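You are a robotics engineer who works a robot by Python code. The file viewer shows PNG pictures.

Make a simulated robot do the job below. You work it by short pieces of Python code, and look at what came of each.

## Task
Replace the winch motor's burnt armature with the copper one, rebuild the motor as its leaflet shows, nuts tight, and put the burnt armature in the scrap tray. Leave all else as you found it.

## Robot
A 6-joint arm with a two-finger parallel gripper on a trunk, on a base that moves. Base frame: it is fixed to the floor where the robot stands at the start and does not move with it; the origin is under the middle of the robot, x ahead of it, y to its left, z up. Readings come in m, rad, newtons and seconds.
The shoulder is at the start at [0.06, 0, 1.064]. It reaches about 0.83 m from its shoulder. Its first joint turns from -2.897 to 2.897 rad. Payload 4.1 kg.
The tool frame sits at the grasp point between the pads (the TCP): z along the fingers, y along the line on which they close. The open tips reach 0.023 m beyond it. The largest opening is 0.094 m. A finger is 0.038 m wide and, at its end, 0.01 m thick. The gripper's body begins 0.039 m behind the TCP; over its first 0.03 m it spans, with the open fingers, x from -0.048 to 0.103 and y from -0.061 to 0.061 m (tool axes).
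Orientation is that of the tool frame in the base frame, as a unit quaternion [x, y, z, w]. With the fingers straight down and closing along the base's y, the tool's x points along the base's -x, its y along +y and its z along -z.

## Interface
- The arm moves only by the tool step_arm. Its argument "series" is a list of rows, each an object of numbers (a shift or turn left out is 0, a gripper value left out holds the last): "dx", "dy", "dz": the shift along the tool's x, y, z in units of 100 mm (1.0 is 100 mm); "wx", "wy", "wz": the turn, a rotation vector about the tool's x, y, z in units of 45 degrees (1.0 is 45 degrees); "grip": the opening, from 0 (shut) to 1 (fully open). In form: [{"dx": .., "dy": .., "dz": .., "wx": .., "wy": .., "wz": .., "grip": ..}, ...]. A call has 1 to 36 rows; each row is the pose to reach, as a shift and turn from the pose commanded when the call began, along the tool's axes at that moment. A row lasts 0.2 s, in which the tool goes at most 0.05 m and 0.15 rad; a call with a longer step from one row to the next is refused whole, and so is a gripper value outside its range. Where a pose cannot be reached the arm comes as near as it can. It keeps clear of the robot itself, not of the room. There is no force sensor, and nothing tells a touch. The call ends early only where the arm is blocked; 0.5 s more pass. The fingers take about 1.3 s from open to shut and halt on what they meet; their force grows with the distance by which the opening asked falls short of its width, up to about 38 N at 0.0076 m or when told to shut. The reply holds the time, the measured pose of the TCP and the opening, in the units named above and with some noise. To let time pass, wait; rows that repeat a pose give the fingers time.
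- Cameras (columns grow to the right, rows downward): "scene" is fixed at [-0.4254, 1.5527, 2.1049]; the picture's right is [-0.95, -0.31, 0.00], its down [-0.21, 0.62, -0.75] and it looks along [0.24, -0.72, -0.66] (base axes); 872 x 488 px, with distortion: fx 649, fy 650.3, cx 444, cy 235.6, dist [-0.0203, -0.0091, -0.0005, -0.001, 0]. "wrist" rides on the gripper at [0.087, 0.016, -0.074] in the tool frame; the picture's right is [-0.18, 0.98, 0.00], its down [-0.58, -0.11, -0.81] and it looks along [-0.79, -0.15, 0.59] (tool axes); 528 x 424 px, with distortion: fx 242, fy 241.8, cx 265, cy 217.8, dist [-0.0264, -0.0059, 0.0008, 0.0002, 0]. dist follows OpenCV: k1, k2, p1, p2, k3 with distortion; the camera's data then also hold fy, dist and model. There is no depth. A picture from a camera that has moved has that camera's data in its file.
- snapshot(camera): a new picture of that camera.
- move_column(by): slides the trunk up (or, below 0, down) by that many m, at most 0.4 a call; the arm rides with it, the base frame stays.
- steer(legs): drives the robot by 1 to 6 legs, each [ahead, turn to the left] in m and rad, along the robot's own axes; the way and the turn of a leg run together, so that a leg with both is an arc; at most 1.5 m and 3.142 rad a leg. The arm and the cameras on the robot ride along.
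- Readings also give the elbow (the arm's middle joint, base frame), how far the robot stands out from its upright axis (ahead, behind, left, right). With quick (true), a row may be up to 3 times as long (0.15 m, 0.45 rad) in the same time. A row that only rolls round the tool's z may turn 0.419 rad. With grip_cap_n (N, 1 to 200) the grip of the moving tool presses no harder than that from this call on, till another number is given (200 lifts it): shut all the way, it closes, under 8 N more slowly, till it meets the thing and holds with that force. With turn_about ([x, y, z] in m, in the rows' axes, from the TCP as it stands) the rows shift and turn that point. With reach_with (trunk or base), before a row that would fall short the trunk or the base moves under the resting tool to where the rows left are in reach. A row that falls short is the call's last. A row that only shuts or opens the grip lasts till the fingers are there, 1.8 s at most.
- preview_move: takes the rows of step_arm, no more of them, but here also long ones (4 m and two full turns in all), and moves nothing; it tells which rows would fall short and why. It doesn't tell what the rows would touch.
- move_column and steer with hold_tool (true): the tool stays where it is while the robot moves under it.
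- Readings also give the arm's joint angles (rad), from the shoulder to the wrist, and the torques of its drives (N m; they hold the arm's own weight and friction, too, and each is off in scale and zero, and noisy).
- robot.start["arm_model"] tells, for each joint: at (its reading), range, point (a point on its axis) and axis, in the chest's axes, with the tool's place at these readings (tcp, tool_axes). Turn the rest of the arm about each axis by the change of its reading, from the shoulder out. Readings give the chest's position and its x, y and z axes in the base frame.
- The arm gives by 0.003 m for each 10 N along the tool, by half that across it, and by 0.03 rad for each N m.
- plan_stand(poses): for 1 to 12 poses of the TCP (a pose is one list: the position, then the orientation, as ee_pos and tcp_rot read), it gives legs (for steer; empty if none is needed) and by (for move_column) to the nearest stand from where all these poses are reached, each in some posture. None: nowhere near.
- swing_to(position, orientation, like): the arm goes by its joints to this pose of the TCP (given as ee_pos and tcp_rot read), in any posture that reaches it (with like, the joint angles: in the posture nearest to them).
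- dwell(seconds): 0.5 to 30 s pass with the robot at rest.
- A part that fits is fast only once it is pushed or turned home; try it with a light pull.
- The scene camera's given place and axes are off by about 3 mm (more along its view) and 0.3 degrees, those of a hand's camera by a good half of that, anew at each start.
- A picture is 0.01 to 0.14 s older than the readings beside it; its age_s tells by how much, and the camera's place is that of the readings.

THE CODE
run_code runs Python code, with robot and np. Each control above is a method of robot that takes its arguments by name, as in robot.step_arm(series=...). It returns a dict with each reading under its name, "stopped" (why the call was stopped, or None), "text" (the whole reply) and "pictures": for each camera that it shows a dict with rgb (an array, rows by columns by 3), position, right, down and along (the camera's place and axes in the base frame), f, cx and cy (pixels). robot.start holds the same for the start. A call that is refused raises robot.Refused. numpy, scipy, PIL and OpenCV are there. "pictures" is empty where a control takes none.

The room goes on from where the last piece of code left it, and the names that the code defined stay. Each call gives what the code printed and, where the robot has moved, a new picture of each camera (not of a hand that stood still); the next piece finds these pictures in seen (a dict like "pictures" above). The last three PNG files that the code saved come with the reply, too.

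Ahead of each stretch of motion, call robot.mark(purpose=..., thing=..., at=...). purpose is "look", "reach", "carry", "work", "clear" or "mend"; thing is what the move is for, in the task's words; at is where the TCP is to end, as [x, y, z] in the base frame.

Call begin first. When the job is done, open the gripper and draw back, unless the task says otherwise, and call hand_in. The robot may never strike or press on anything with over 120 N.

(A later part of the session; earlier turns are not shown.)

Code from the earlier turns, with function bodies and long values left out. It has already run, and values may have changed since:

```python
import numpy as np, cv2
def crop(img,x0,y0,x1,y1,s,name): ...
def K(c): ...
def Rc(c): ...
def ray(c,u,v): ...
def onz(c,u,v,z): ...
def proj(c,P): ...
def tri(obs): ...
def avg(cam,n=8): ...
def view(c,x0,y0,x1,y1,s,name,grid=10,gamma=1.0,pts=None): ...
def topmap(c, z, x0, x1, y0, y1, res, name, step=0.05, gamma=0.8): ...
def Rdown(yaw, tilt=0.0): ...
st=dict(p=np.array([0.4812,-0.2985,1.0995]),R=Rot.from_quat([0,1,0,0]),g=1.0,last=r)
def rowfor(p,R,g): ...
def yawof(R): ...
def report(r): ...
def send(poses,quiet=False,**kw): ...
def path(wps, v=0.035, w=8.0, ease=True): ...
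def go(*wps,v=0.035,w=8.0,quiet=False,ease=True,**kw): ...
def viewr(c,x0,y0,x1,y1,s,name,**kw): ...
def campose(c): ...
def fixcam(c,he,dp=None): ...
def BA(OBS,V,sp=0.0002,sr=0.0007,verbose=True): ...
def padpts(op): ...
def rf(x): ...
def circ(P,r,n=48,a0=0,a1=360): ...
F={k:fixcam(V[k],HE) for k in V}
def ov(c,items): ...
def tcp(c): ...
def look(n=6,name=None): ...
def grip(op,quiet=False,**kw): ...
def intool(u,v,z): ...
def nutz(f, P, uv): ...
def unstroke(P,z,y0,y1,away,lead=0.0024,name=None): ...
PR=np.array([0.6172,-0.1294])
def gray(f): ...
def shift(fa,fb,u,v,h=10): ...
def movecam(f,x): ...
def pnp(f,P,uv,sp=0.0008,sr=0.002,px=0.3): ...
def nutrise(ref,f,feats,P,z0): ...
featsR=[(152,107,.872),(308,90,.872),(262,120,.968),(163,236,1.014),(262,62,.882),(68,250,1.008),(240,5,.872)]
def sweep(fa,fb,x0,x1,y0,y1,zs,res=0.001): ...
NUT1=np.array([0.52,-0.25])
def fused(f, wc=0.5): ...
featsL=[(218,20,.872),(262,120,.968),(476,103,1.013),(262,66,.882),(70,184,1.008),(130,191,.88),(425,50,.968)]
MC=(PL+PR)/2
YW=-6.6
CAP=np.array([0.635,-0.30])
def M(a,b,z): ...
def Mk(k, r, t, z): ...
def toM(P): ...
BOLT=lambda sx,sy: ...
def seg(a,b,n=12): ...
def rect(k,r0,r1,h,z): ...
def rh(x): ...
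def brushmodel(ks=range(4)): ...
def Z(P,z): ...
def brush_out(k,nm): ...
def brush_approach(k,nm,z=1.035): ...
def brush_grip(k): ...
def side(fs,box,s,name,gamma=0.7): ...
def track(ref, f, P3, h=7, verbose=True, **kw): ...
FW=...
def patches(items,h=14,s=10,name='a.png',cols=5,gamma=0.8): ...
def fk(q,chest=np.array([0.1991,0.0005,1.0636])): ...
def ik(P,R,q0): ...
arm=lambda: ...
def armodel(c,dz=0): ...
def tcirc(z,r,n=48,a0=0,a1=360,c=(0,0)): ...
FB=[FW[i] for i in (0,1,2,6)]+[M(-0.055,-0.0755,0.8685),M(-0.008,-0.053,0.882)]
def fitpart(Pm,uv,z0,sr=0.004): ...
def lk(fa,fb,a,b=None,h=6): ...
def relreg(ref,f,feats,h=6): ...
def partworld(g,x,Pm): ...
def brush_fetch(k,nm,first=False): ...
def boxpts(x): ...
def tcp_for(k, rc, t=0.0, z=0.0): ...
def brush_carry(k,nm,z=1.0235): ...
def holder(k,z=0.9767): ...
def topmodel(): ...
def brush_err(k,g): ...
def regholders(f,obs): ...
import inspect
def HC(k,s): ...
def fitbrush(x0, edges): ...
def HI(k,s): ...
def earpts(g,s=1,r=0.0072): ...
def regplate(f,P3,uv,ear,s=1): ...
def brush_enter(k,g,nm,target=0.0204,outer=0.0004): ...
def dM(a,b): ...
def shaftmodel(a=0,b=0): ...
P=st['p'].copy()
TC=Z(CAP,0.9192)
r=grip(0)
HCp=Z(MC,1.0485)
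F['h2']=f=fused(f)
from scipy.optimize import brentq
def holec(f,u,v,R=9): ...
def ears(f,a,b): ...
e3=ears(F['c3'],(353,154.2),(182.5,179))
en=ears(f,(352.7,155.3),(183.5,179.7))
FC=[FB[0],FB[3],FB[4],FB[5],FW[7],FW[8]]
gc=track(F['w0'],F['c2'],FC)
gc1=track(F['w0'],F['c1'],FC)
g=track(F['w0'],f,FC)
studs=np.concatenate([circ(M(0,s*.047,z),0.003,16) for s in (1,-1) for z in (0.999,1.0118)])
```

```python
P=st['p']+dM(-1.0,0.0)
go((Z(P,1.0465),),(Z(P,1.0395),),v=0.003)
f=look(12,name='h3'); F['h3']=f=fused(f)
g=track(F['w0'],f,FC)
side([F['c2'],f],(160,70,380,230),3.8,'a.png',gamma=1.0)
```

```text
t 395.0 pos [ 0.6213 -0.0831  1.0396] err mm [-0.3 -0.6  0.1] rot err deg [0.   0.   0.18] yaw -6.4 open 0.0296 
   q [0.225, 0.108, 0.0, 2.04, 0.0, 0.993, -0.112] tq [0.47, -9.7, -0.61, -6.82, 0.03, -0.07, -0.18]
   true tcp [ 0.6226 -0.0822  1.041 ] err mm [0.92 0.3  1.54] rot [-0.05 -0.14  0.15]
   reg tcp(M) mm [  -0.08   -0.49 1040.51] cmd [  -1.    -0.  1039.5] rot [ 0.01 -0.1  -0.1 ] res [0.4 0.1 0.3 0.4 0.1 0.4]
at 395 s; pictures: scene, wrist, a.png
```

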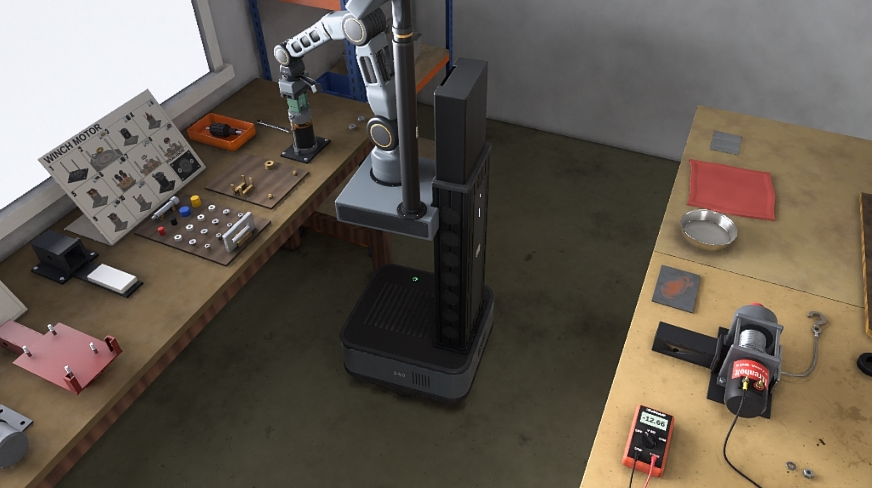

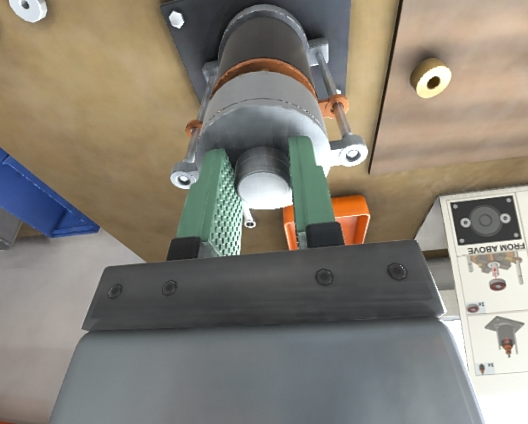

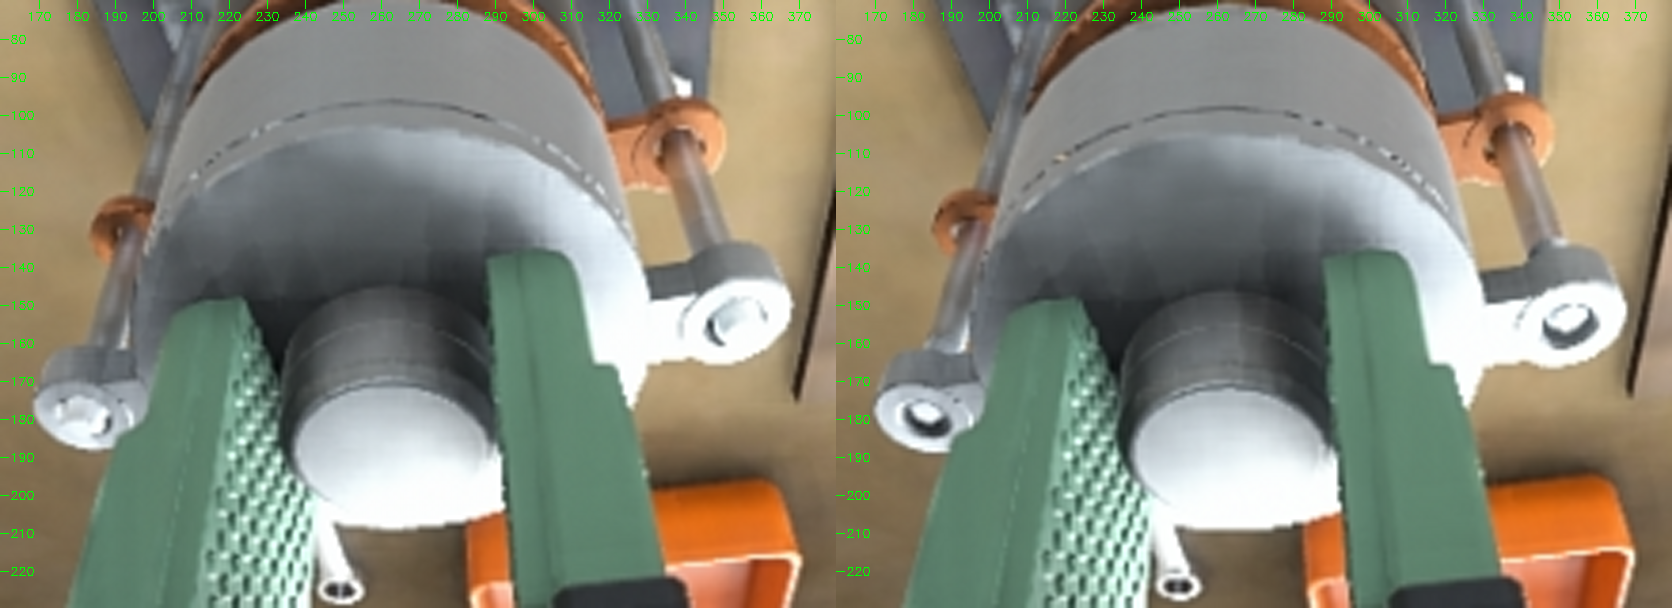

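```python
P=st['p']+dM(0,0.2)
robot.mark(purpose='work',thing='end cap',at=list(Z(P,1.0275)))
r=go((Z(P,1.0305),),v=0.003,ease=False)
if r['ee_pos'][2]-st['p'][2]<0.0025 and r['joint torques'][1]<-8.3:
    r=go((Z(P,1.0228),),v=0.003,ease=False)
f=look(12,name='h4')
g=track(F['w0'],f,FC)
side([F['c1'],f],(160,50,380,230),3.8,'a.png',gamma=1.0)
```

```text
t 396.1 pos [ 0.6219 -0.0824  1.0306] err mm [ 0.2 -0.1  0.1] rot err deg [0.   0.   0.18] yaw -6.4 open 0.0296 
   q [0.225, 0.124, 0.0, 2.054, 0.0, 0.965, -0.112] tq [0.42, -10.0, -0.54, -7.14, 0.15, -0.15, -0.22]
t 396.8 pos [ 0.6221 -0.0827  1.0263] err mm [ 0.4 -0.4  3.5] rot err deg [0.   0.   0.18] yaw -6.4 open 0.0296 
   q [0.225, 0.131, 0.0, 2.058, 0.0, 0.953, -0.112] tq [0.43, -5.47, -0.5, -4.03, 0.09, -0.34, -0.18]
   true tcp [ 0.6227 -0.0835  1.0286] err mm [ 1.03 -1.2   5.79] rot [-0.09 -0.11  0.11]
   reg tcp(M) mm [  -0.22   -0.24 1027.11] cmd [  -1.     0.2 1022.8] rot [-0.05 -0.16 -0.09] res [0.1 0.2 0.1 0.2 0.2 0.6]
at 397 s; pictures: scene, wrist, a.png
```

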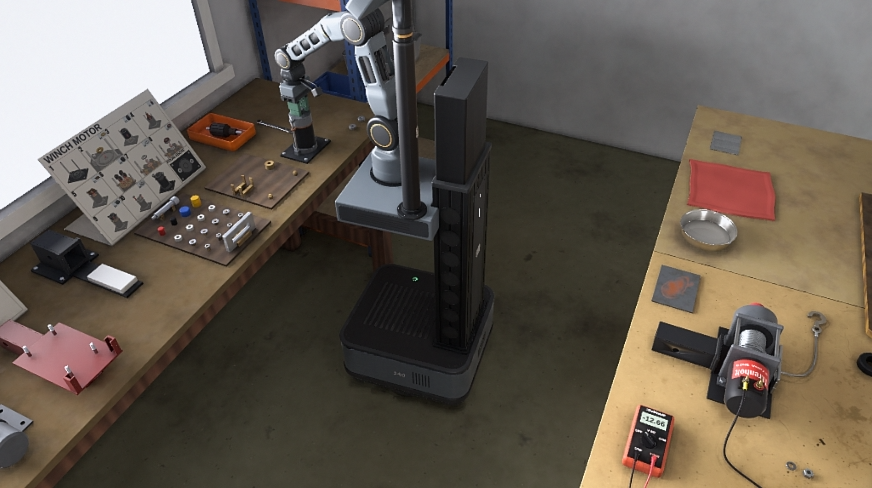

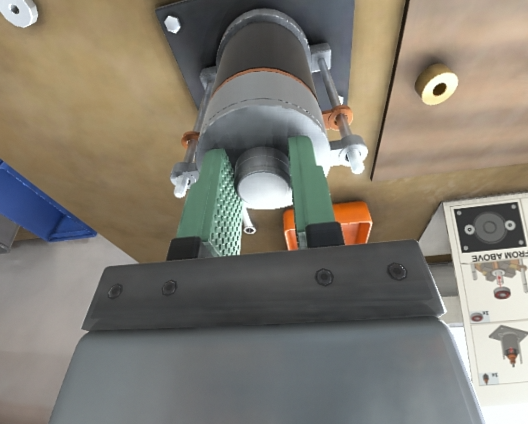

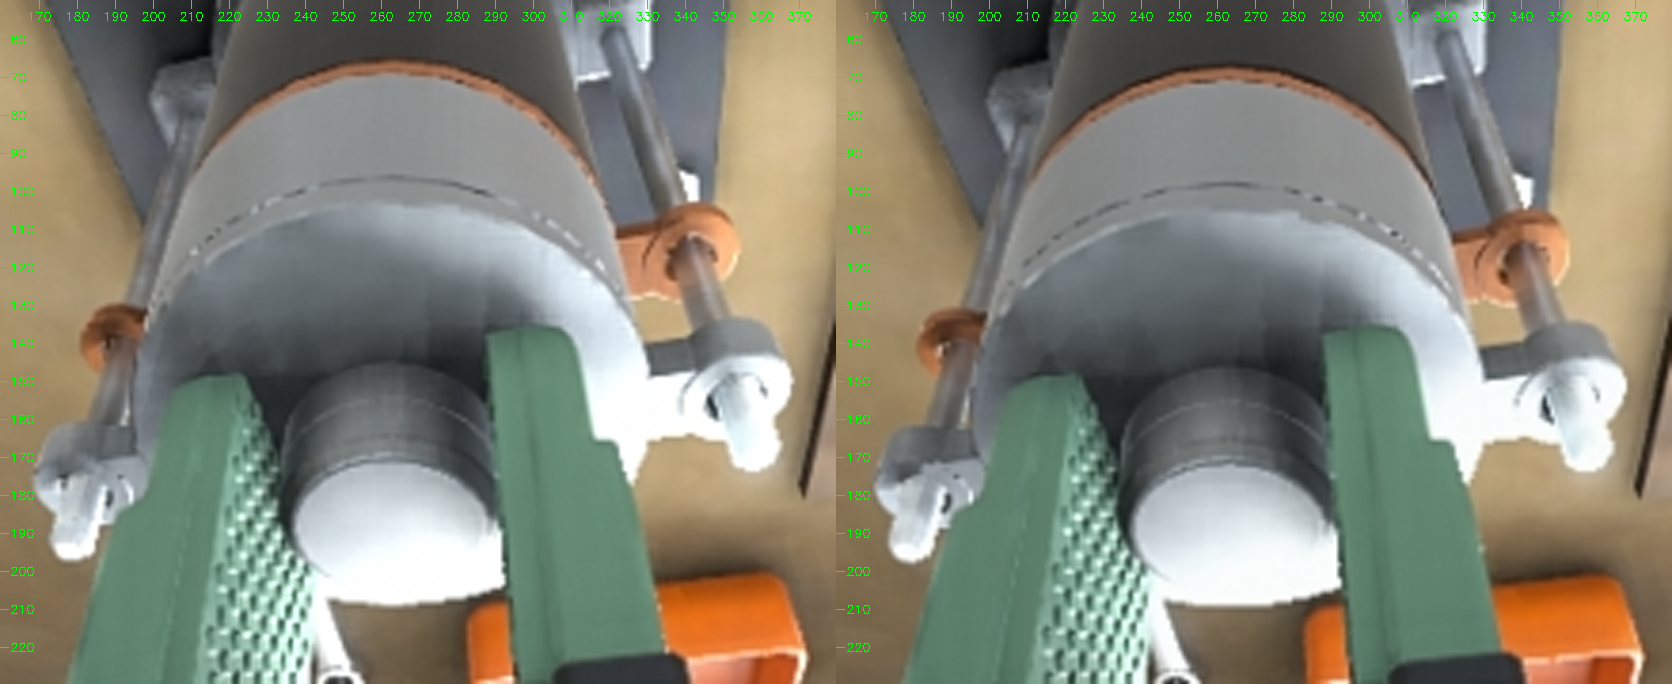

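```python
go((Z(P,1.0265),),v=0.004,quiet=True)
robot.mark(purpose='clear',thing='end cap',at=list(Z(P,1.055)))
grip(0.039,quiet=True)
f=look(12,name='h5')
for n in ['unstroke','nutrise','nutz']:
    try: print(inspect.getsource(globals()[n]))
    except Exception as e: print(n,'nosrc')
print(featsR,featsL)
print([(k,F[k]['tcp'],round(yawof(F[k]['R']),1)) for k in ['W4','n1a','n1b','n1c','n1d','n1e','n1z','p1','p1b','p1c','l0','l1','l1z','p2c']])
side([F['c1'],f],(160,50,380,230),3.8,'a.png',gamma=1.0)
side([F['n1a'],F['n1z'],F['l1z']],(205,110,325,240),4.6,'b.png',gamma=1.0)
side([F['p1b'],F['p1c'],F['p2c']],(205,110,325,240),4.6,'c.png',gamma=1.0)
```

```text
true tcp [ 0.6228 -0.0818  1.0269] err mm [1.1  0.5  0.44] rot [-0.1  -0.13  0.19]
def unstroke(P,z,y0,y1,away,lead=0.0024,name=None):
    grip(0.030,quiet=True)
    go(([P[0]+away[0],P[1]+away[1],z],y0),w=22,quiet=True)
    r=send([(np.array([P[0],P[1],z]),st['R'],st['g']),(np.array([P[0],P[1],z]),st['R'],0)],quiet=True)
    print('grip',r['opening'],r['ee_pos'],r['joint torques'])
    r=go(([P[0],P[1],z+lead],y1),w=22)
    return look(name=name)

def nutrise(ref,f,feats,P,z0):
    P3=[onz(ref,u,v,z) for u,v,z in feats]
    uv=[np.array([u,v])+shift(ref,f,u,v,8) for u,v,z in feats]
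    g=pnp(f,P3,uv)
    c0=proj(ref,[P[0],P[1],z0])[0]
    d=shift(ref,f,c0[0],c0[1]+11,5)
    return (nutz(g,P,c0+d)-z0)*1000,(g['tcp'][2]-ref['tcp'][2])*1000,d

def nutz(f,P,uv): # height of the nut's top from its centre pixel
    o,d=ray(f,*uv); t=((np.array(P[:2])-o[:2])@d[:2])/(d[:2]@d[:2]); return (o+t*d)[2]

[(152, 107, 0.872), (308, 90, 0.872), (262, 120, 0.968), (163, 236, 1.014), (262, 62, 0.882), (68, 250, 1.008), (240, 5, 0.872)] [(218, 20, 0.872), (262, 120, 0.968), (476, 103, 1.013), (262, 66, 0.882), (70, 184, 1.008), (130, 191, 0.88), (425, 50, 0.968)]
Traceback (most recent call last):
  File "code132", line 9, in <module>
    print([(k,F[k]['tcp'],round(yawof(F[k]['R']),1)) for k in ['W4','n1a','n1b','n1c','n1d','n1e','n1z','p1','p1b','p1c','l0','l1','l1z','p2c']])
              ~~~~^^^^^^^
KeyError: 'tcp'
at 398 s; pictures: scene, wrist
```

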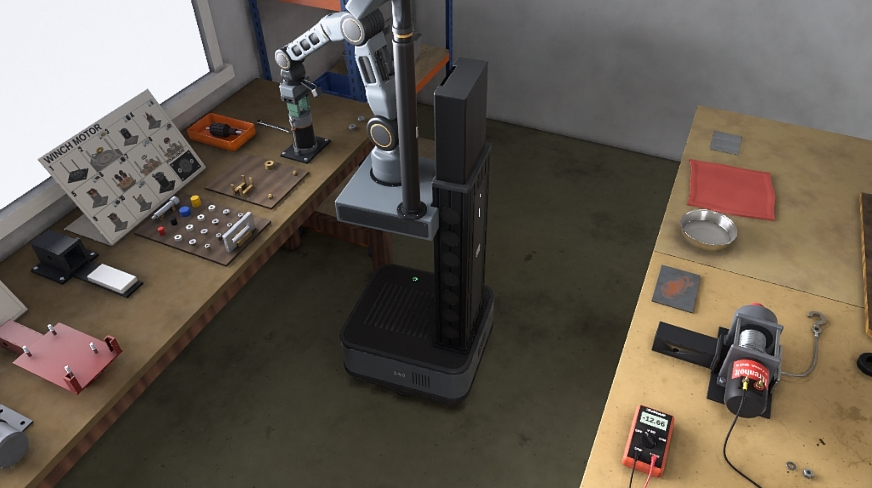

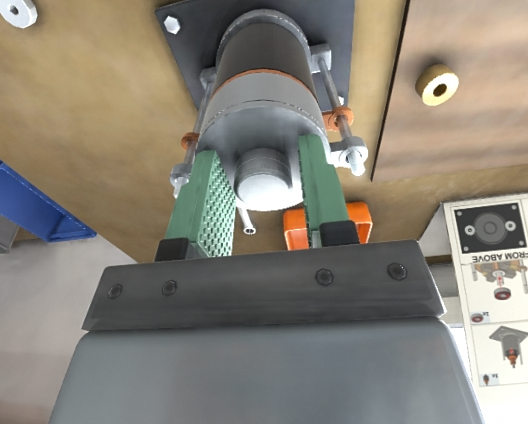

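```python
for k in ['n1a','n1b','n1c','n1d','n1e','n1z','p1','p1b','p1c','l0','l1','l1z','p2c']:
    if 'tcp' in F[k]: print(k,F[k]['tcp'],round(yawof(F[k]['R']),1))
side([F['n1a'],F['n1b'],F['n1e'],F['n1z']],(215,120,315,230),4.2,'a.png',gamma=1.0)
side([F['l0'],F['l1'],F['l1z']],(205,110,325,240),4.6,'b.png',gamma=1.0)
side([F['p1b'],F['p1c'],F['p2c']],(205,110,325,240),4.6,'c.png',gamma=1.0)
print(robot.start['arm_model'])
```

```text
n1a [ 0.6172 -0.1309  1.0276] -172.2
n1b [ 0.6183 -0.1291  1.0286] -126.8
n1c [ 0.6175 -0.1292  1.0295] 8.2
n1d [ 0.6167 -0.1289  1.029 ] 143.3
n1e [ 0.6154 -0.1302  1.0304] 143.3
n1z [ 0.6178 -0.1303  1.035 ] 143.0
p1 [ 0.5205 -0.2502  0.8952] -6.3
p1b [ 0.5206 -0.2508  0.8879] -6.3
p1c [ 0.5201 -0.2493  0.885 ] -6.3
l0 [ 0.6286 -0.0355  1.0502] -171.9
l1 [ 0.6266 -0.035   1.0287] 158.4
l1z [ 0.6277 -0.0365  1.0355] 158.3
p2c [ 0.5134 -0.3104  0.8862] -6.3
{'at': [0.93166, 0.03718, 0.0, 1.93487, 0.0, 1.16937, -0.93166], 'range': [[-2.86234, 2.86234], [-1.46608, 2.05949], [0.0, 0.0], [0.03491, 2.56563], [-2.86234, 2.86234], [-2.00713, 2.00713], [-3.00197, 3.00197]], 'point': [[0.06, 0.0, -0.1608], [0.06, 0.0, 0.0001], [0.0621, -0.0028, 0.0936], [0.0886, -0.0384, 0.3107], [0.1562, -0.1294, 0.3019], [0.2819, -0.2986, 0.2124], [0.2819, -0.2986, 0.1424]], 'axis': [[0.0, 0.0, -1.0], [0.8027, 0.5964, 0.0], [0.0, 0.0, 0.0], [0.8027, 0.5964, 0.0], [0.549, -0.7388, -0.3907], [0.8026, 0.5965, -0.0001], [-0.0001, 0.0, -1.0]], 'slides': [False, False, False, False, False, False, False], 'tcp': [0.2819, -0.2986, 0.0354], 'tool_axes': [[-1.0, 0.0, 0.0001], [0.0, 1.0, 0.0], [-0.0001, 0.0, -1.0]]}
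at 398 s; pictures: a.png, b.png, c.png
```

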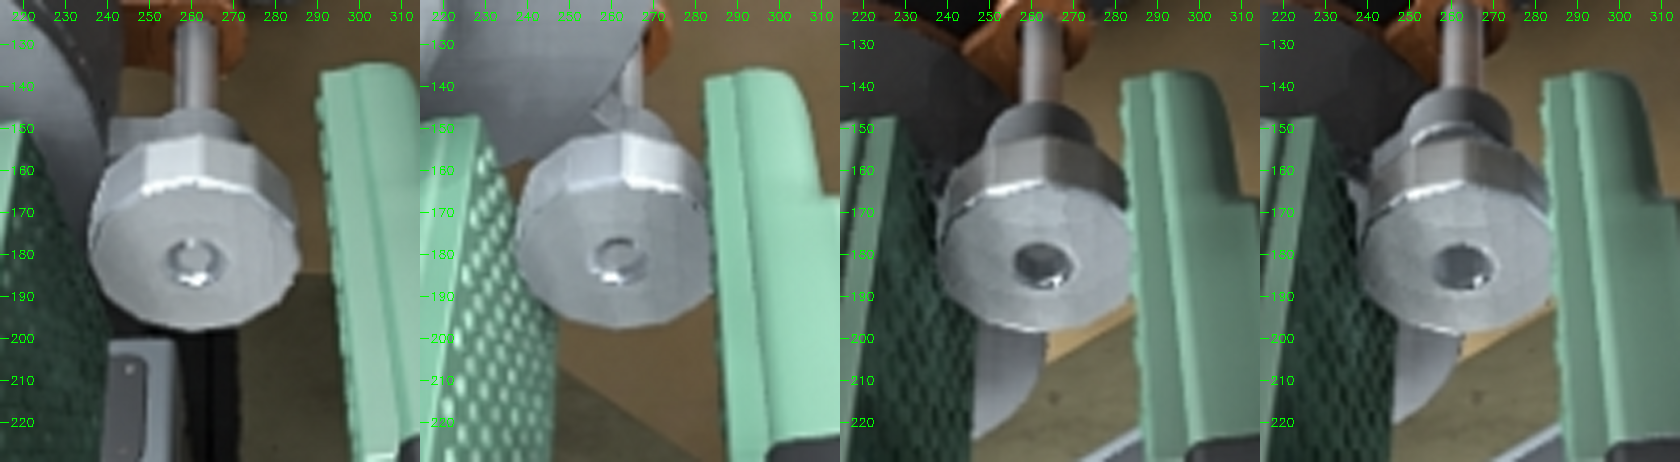

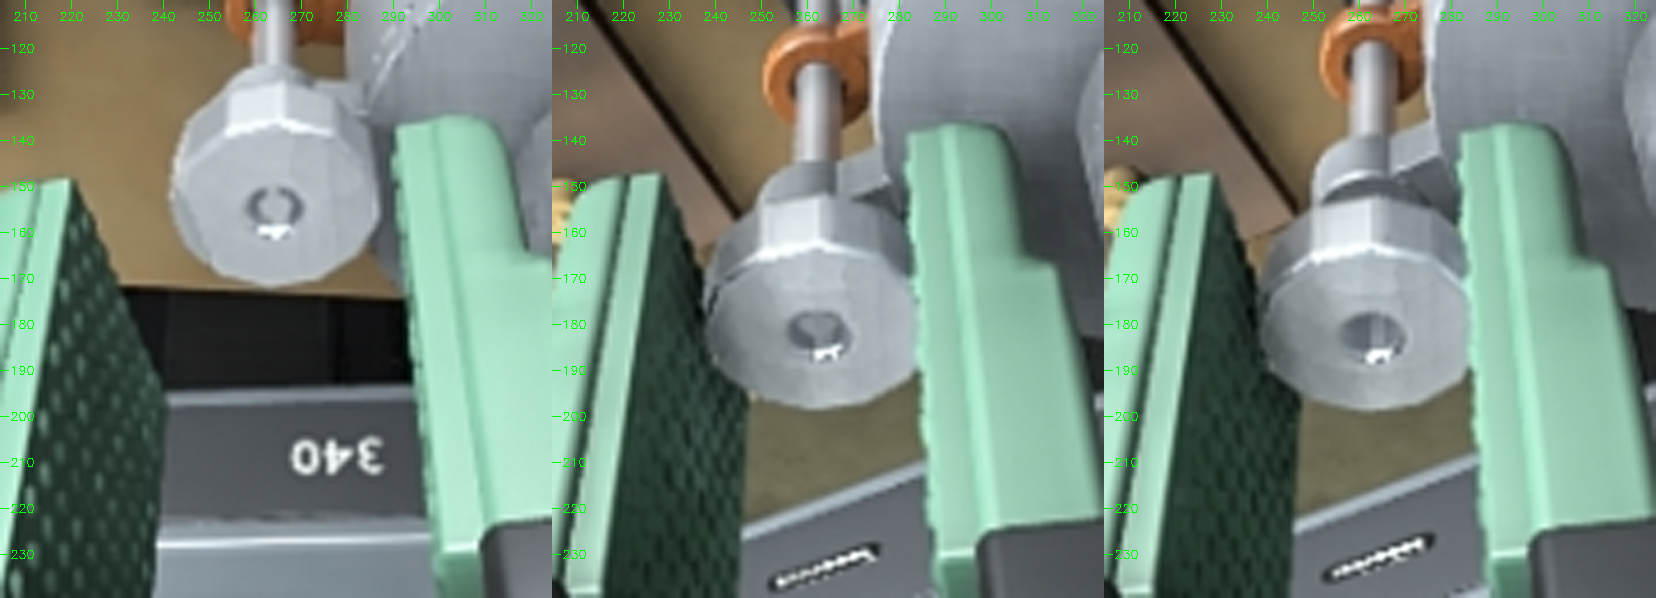

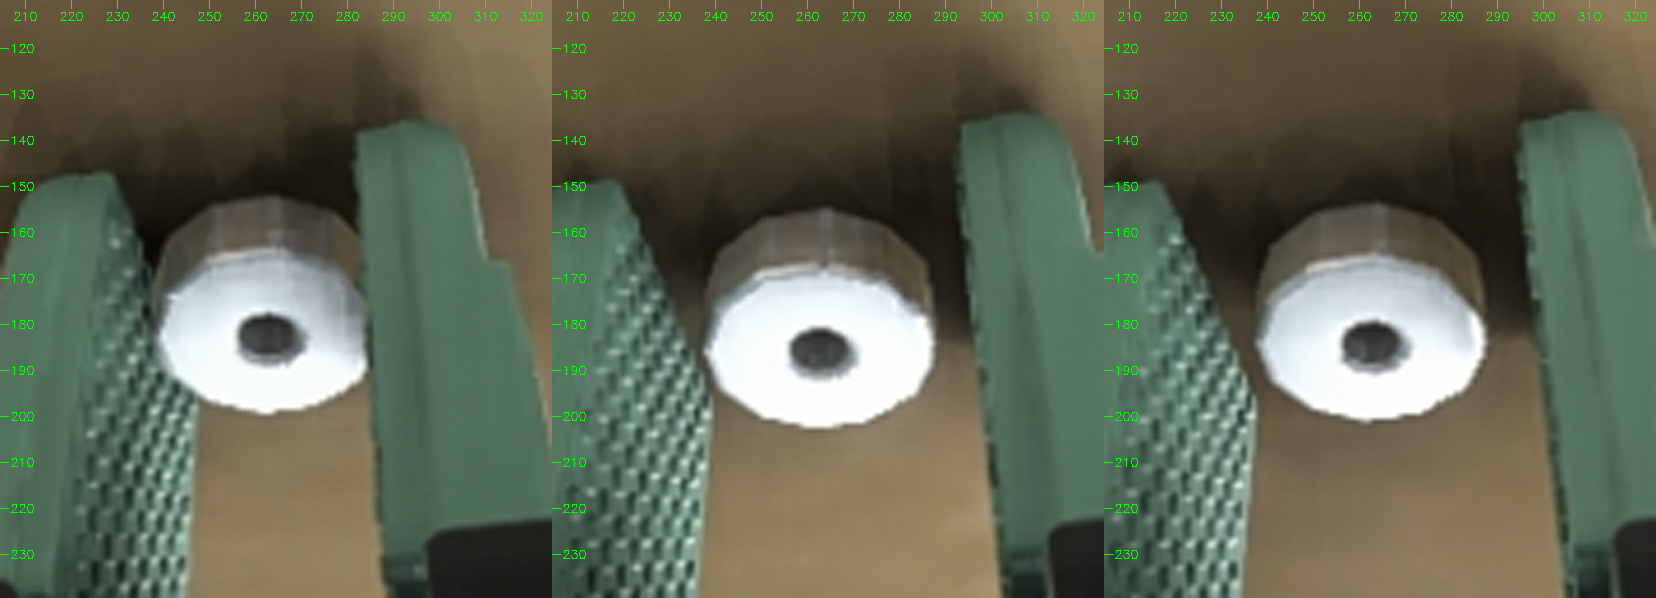

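```python
P=st['p'].copy(); TN=Z(NUT1,0.8858)+[0.0003,0,0]
robot.mark(purpose='reach',thing='right thumb nut',at=list(TN))
go((Z(P,1.05),YW),(Z(0.65*P+0.35*TN,1.06),YW+20,0,0.035),(Z(TN,0.98),45),(Z(TN,0.91),53.5),quiet=True)
go((TN,),v=0.008)
f=look(12,name='t0')
side([F['p1b'],f],(215,125,315,215),7,'a.png',gamma=1.0)
```

```text
t 402.4 pos [ 0.5213 -0.25    0.8862] err mm [1.  0.  0.4] rot err deg [ 0.    0.   -0.01] yaw 53.5 open 0.0356 
   q [0.764, 0.419, 0.0, 2.19, -0.002, 0.532, -1.696] tq [0.44, -11.46, -0.29, -5.1, 0.01, -0.14, -0.17]
   true tcp [ 0.5198 -0.25    0.8866] err mm [-0.52  0.01  0.81] rot [ 0.   -0.09  0.  ]
at 402 s; pictures: scene, wrist, a.png
```

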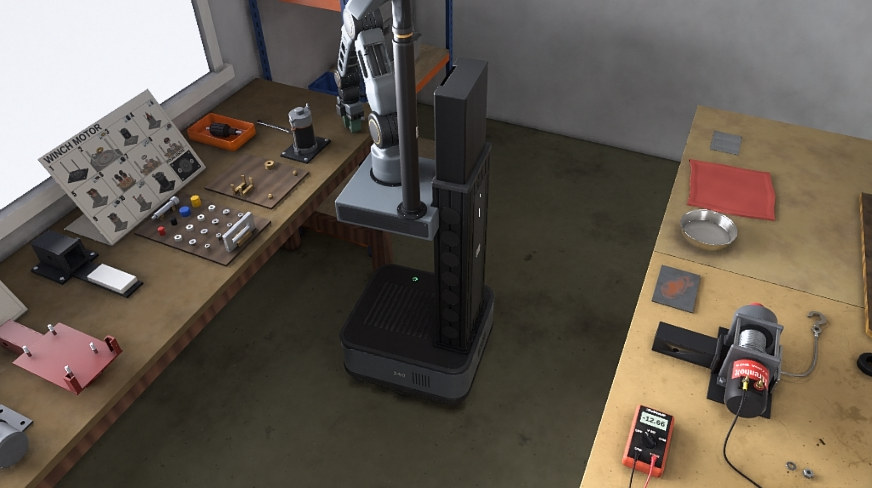

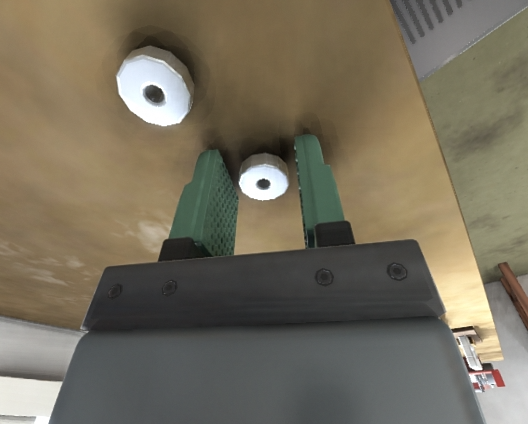

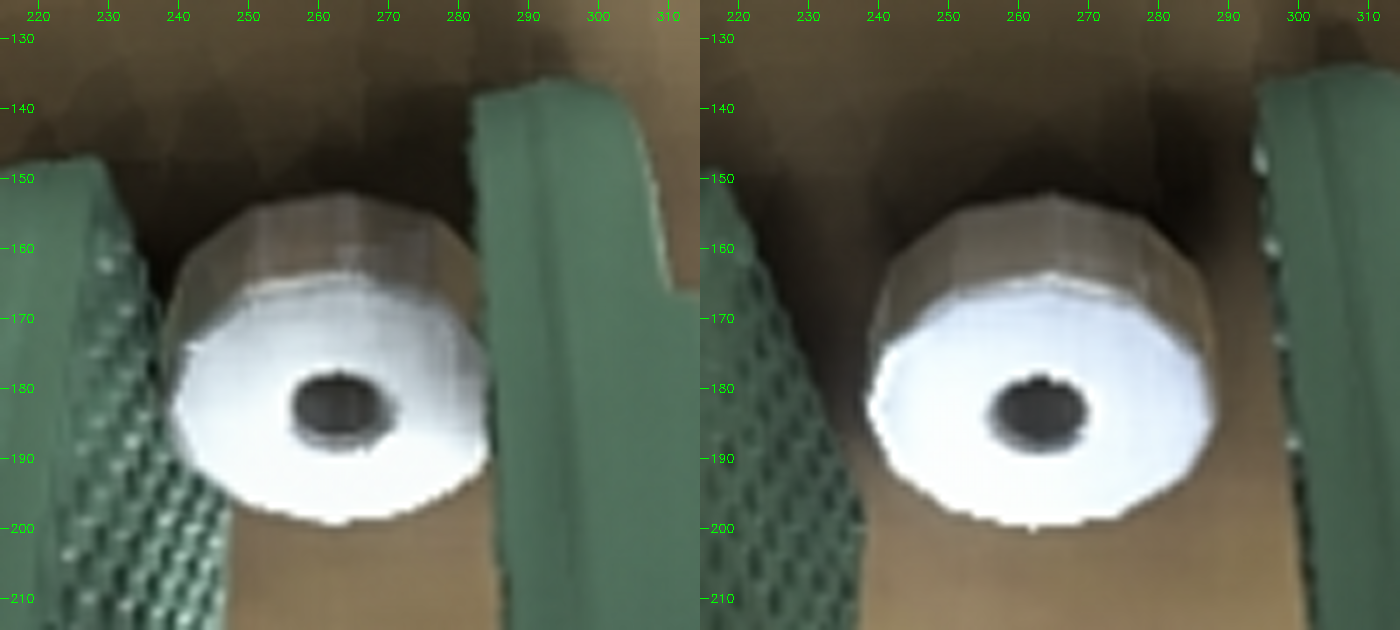

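```python
r=grip(0)
f=look(8,name='t1')
assert 0.022<r['opening']<0.027
HN=Z(PR,1.0405)
robot.mark(purpose='carry',thing='right thumb nut',at=list(Z(PR,1.033)))
go((Z(TN,0.92),56),(Z(TN,1.01),85),(Z(0.5*TN+0.5*HN,1.066),115),(Z(HN,1.066),138),(Z(HN,1.055),143),quiet=True)
go((HN,),v=0.007)
f=look(12,name='t2'); F['t2']=f=fused(f)
side([F['n1z'],f],(215,95,315,215),7,'a.png',gamma=0.8)
view(F['n1z'],0,0,528,300,2.5,'b.png',grid=20,gamma=0.8)
```

```text
t 403.1 pos [ 0.5213 -0.2501  0.886 ] err mm [ 1.  -0.1  0.2] rot err deg [ 0.    0.   -0.01] yaw 53.5 open 0.0242 
   q [0.764, 0.419, 0.0, 2.19, -0.002, 0.532, -1.696] tq [0.13, -11.69, -0.6, -4.75, -0.01, -0.02, -0.16]
   true tcp [ 0.5198 -0.2501  0.8865] err mm [-0.5  -0.11  0.71] rot [-0.01 -0.1   0.  ]
t 407.4 pos [ 0.6174 -0.1305  1.0412] err mm [ 0.2 -1.1  0.7] rot err deg [-0.22  0.07  0.38] yaw 143.4 open 0.0242 
   q [0.347, 0.134, 0.0, 2.005, -0.002, 1.002, -2.847] tq [0.53, -9.84, -0.38, -6.77, 0.05, -0.12, -0.15]
   true tcp [ 0.6163 -0.1302  1.0409] err mm [-0.88 -0.85  0.4 ] rot [ 0.12 -0.13  0.28]
at 407 s; pictures: scene, wrist, a.png, b.png
```

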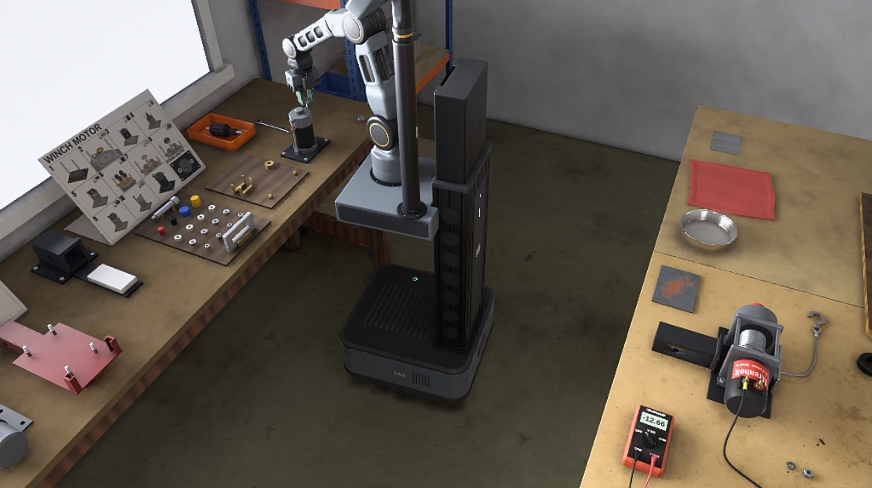

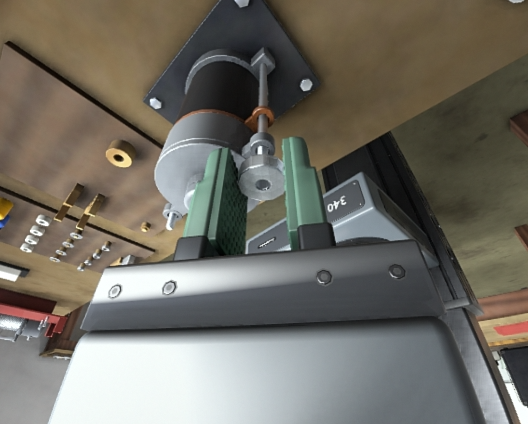

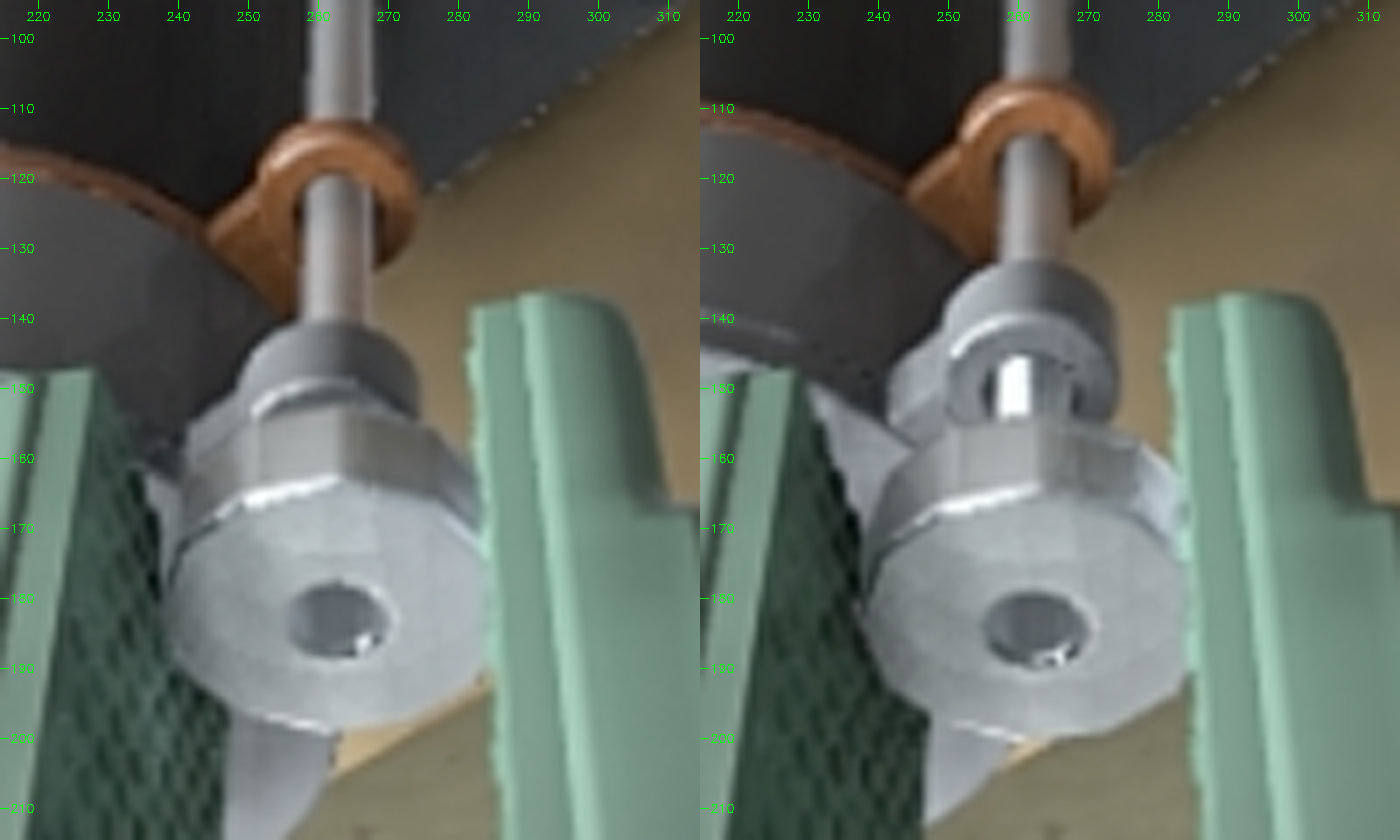

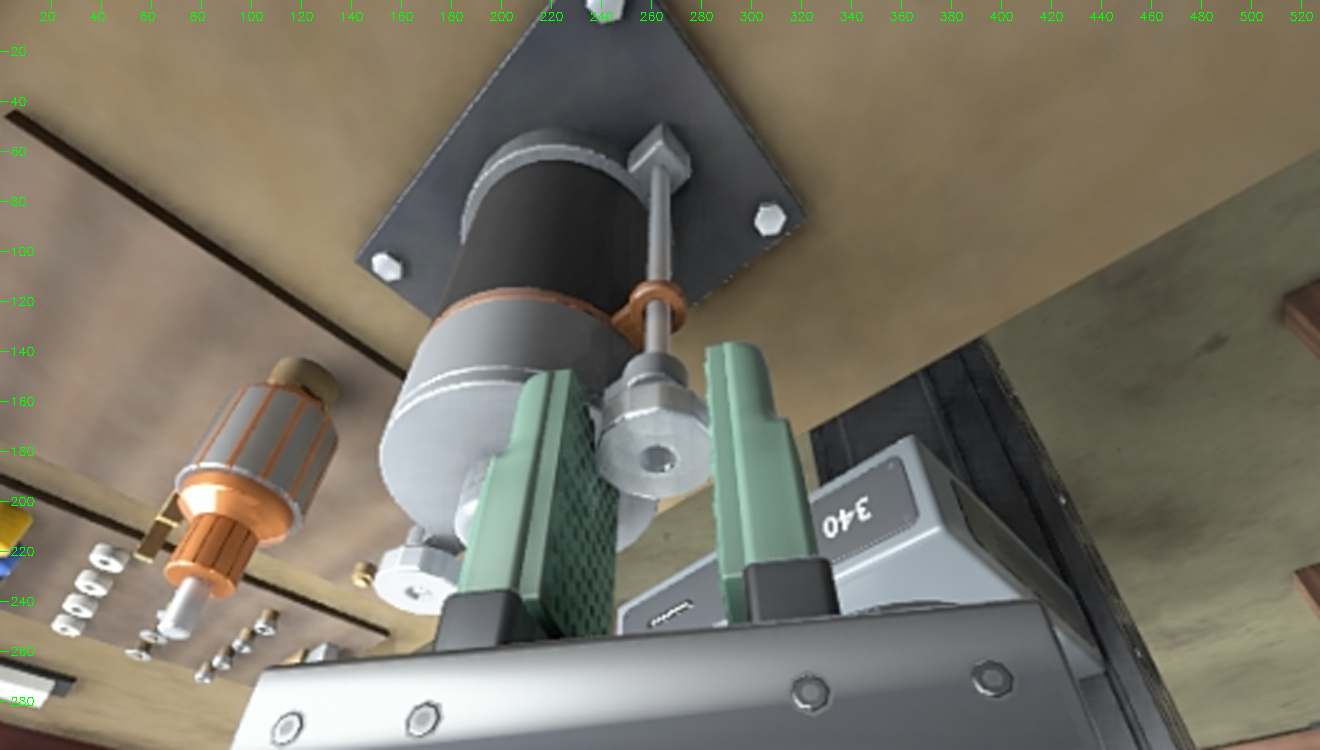

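```python
ref=fused0=F['n1z']
ftR=[(154,106,0.872),(308,87,0.872),(264,60,0.882),(262,117,0.968),(262,143,0.997),(165,158,1.0),(200,118,0.968),(110,237,0.88)]
P3=[onz(ref,u,v,z) for u,v,z in ftR]
g=track(ref,f,P3,h=6)
cn=intool(262.9,184.3,0.0144); cr=intool(262.8,183.2,0.0142)
print(cn*1000,cr*1000)
d=np.array([0,0,0.012])
a=g['tcp']+g['R'].apply(cn+d); b=ref['tcp']+ref['R'].apply(cr+d)
print('now',a,'ref',b,'diff',(a-b)*1000,'in tool',g['R'].inv().apply(a-b)*1000, 'PR',PR)
print('stud at ear top',onz(g,262.3,150.3,1.003),'ear ring',onz(g,262.0,149.3,1.003))
view(g,235,105,295,185,14,'a.png',gamma=0.8,pts=proj(g,np.concatenate([circ(Z(b,1.003),0.003,16),circ(Z(b,1.003),0.0072,30),circ(Z(b,0.9685),0.003,16),circ(Z(b,0.9685),0.0072,30)])))
```

```text
reg tcp(M) mm [   0.57  -47.73 1042.47] cmd [  -0.02  -47.09 1040.5 ] rot [-0.18 -0.11  0.32] res [0.2 0.1 0.2 0.2 1.2 0.4 1.6 0.1]
[-1.8133 -0.414  14.4   ] [-0.805  -0.2688 14.2   ]
now [ 0.6166 -0.1288  1.0161] ref [ 0.6174 -0.1296  1.0088] diff [-0.8609  0.7807  7.2721] in tool [-1.1311 -0.1019 -7.2763] PR [ 0.6172 -0.1294]
stud at ear top [ 0.6183 -0.1301  1.003 ] ear ring [ 0.6189 -0.1305  1.003 ]
at 407 s; pictures: a.png
```

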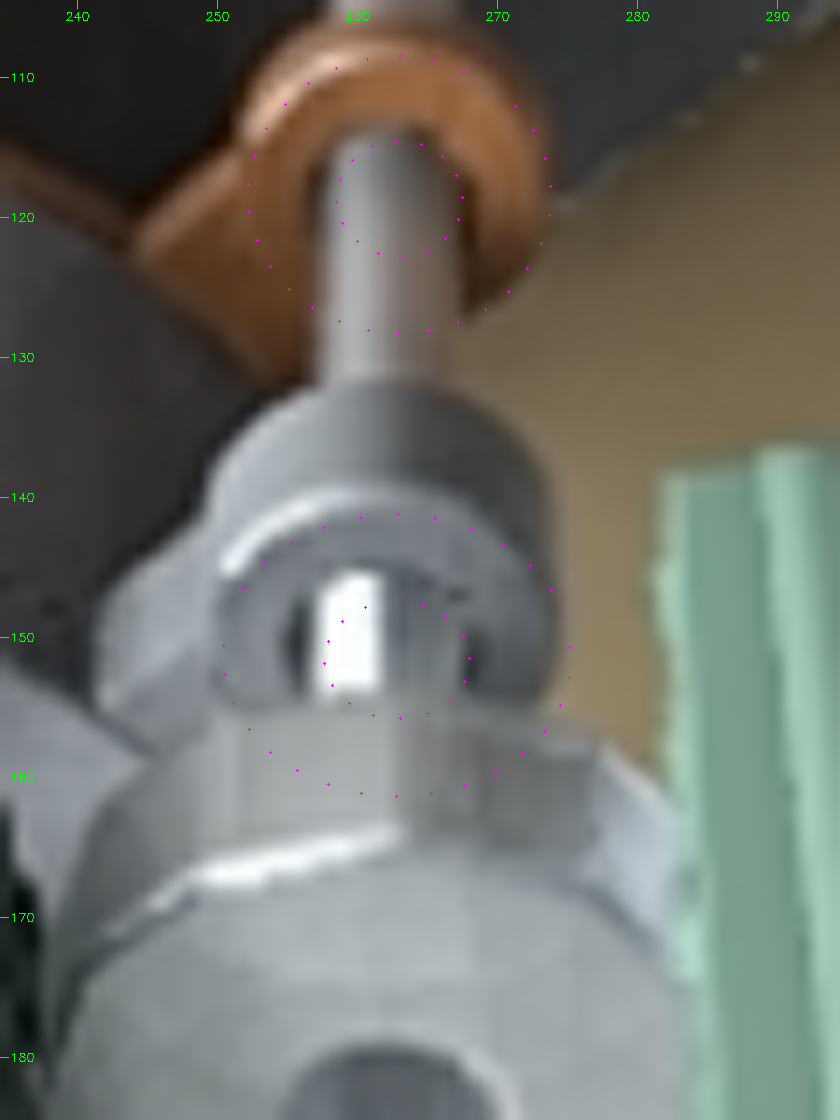

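```python
def ntcp(S,yaw,z,x0): return Z(Z(S,0)-Rdown(yaw).apply([x0,0,0]),z)
x0=-0.0008
P=ntcp(PR,143,0,x0)
go((Z(P,1.0395),),(Z(P,1.0318),),v=0.002)
f=look(12,name='t3')
g=track(ref,f,P3,h=6); print('dz vs free picture',(g['tcp'][2]-ref['tcp'][2])*1000)
side([F['n1z'],f,F['n1e']],(225,105,305,205),7,'a.png',gamma=0.8)
```

```text
t 408.8 pos [ 0.6192 -0.129   1.0332] err mm [1.4 0.9 1.4] rot err deg [ 0.11 -0.04  0.17] yaw 143.2 open 0.0242 
   q [0.349, 0.148, 0.0, 2.012, 0.0, 0.983, -2.848] tq [1.54, -10.21, -0.57, -7.03, -0.33, -0.55, -0.22]
   true tcp [ 0.6176 -0.1298  1.0338] err mm [-0.28  0.11  1.99] rot [0.1  0.08 0.19]
   reg tcp(M) mm [   0.8   -47.68 1034.11] cmd [   0.67  -47.49 1031.8 ] rot [0.   0.02 0.29] res [0.2 0.1 0.2 0.1 0.8 0.2 0.6 0.3]
dz vs free picture -0.8831410905565384
at 409 s; pictures: scene, wrist, a.png
```

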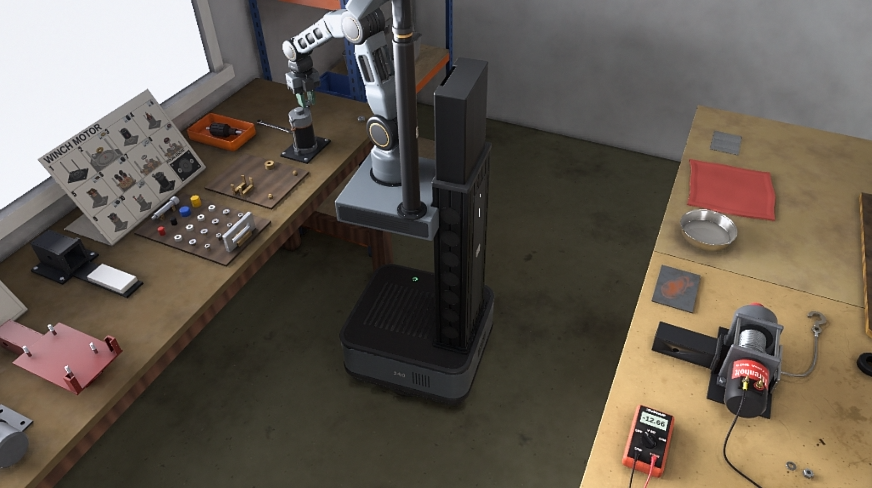

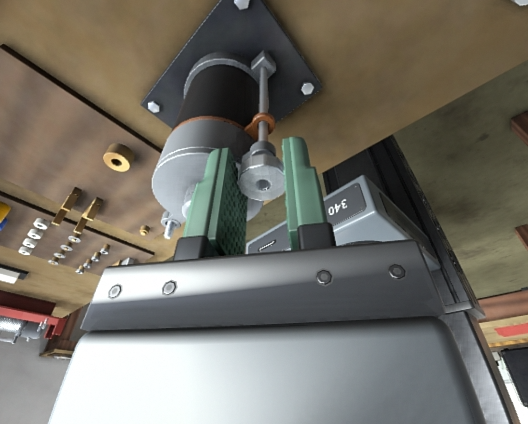

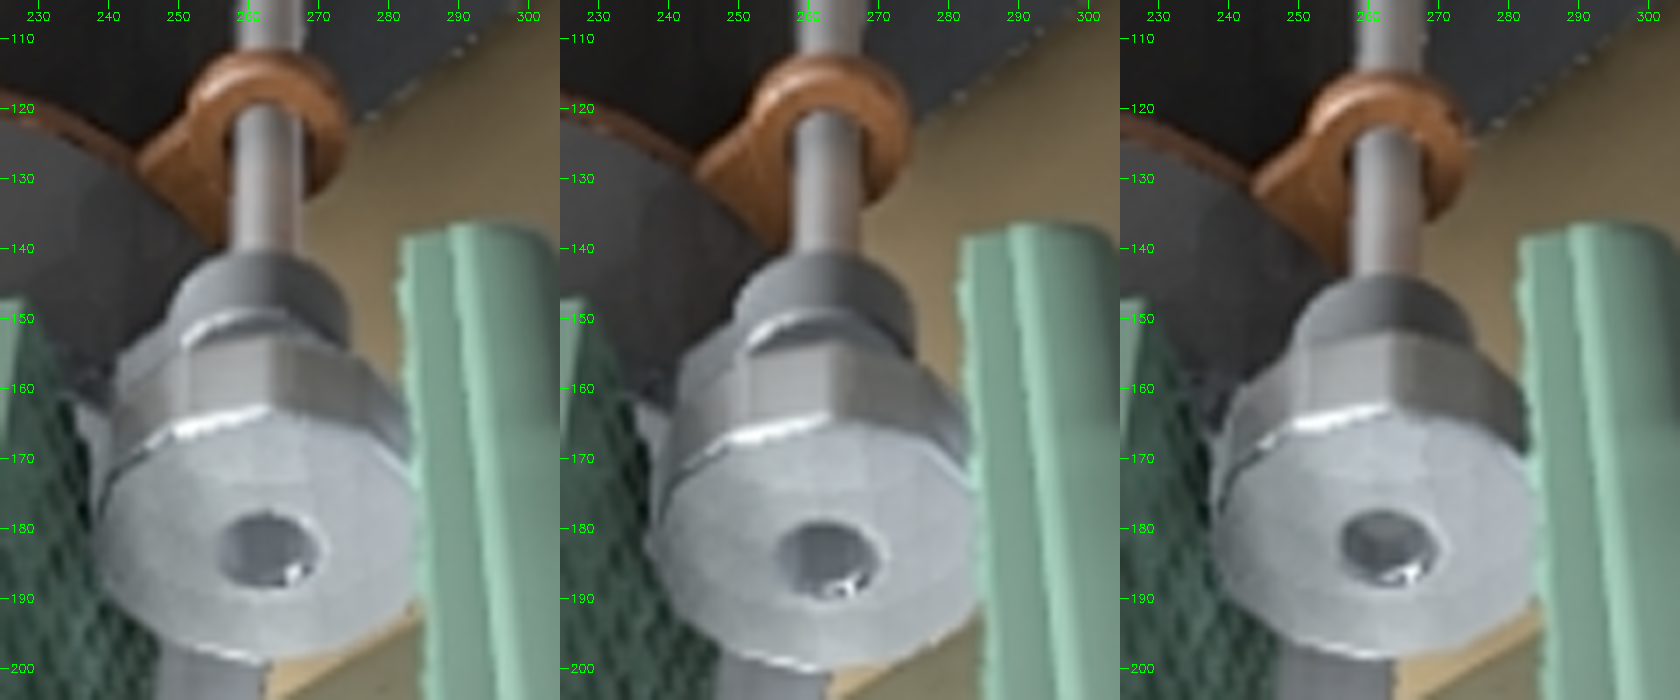

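```python
def stroke(S,y1,z1,x0=0.,w=22,quiet=False):
    y0=st['yaw']; z0=st['p'][2]; n=max(2,int(abs(y1-y0)/55))
    return go(*[(ntcp(S,y0+(y1-y0)*i/n,z0+(z1-z0)*i/n,x0),y0+(y1-y0)*i/n) for i in range(1,n+1)],w=w,quiet=quiet)
robot.mark(purpose='work',thing='right thumb nut',at=list(Z(PR,1.0285)))
r=stroke(PR,-187,1.0305,-0.0003)
f=look(12,name='t4')
side([F['n1a'],f],(215,105,315,215),7,'a.png',gamma=0.8)
```

```text
t 413.0 pos [ 0.6184 -0.1291  1.0307] err mm [0.9 0.3 0.2] rot err deg [ 0.01  0.11 -0.34] yaw 172.7 open 0.0242 
   q [0.347, 0.152, 0.0, 2.018, 0.0, 0.974, 2.922] tq [1.28, -10.14, -0.22, -7.8, -0.4, -0.51, -0.11]
   true tcp [ 0.6168 -0.1291  1.0307] err mm [-0.7   0.3   0.17] rot [ 0.16  0.13 -0.21]
at 413 s; pictures: scene, wrist, a.png
```

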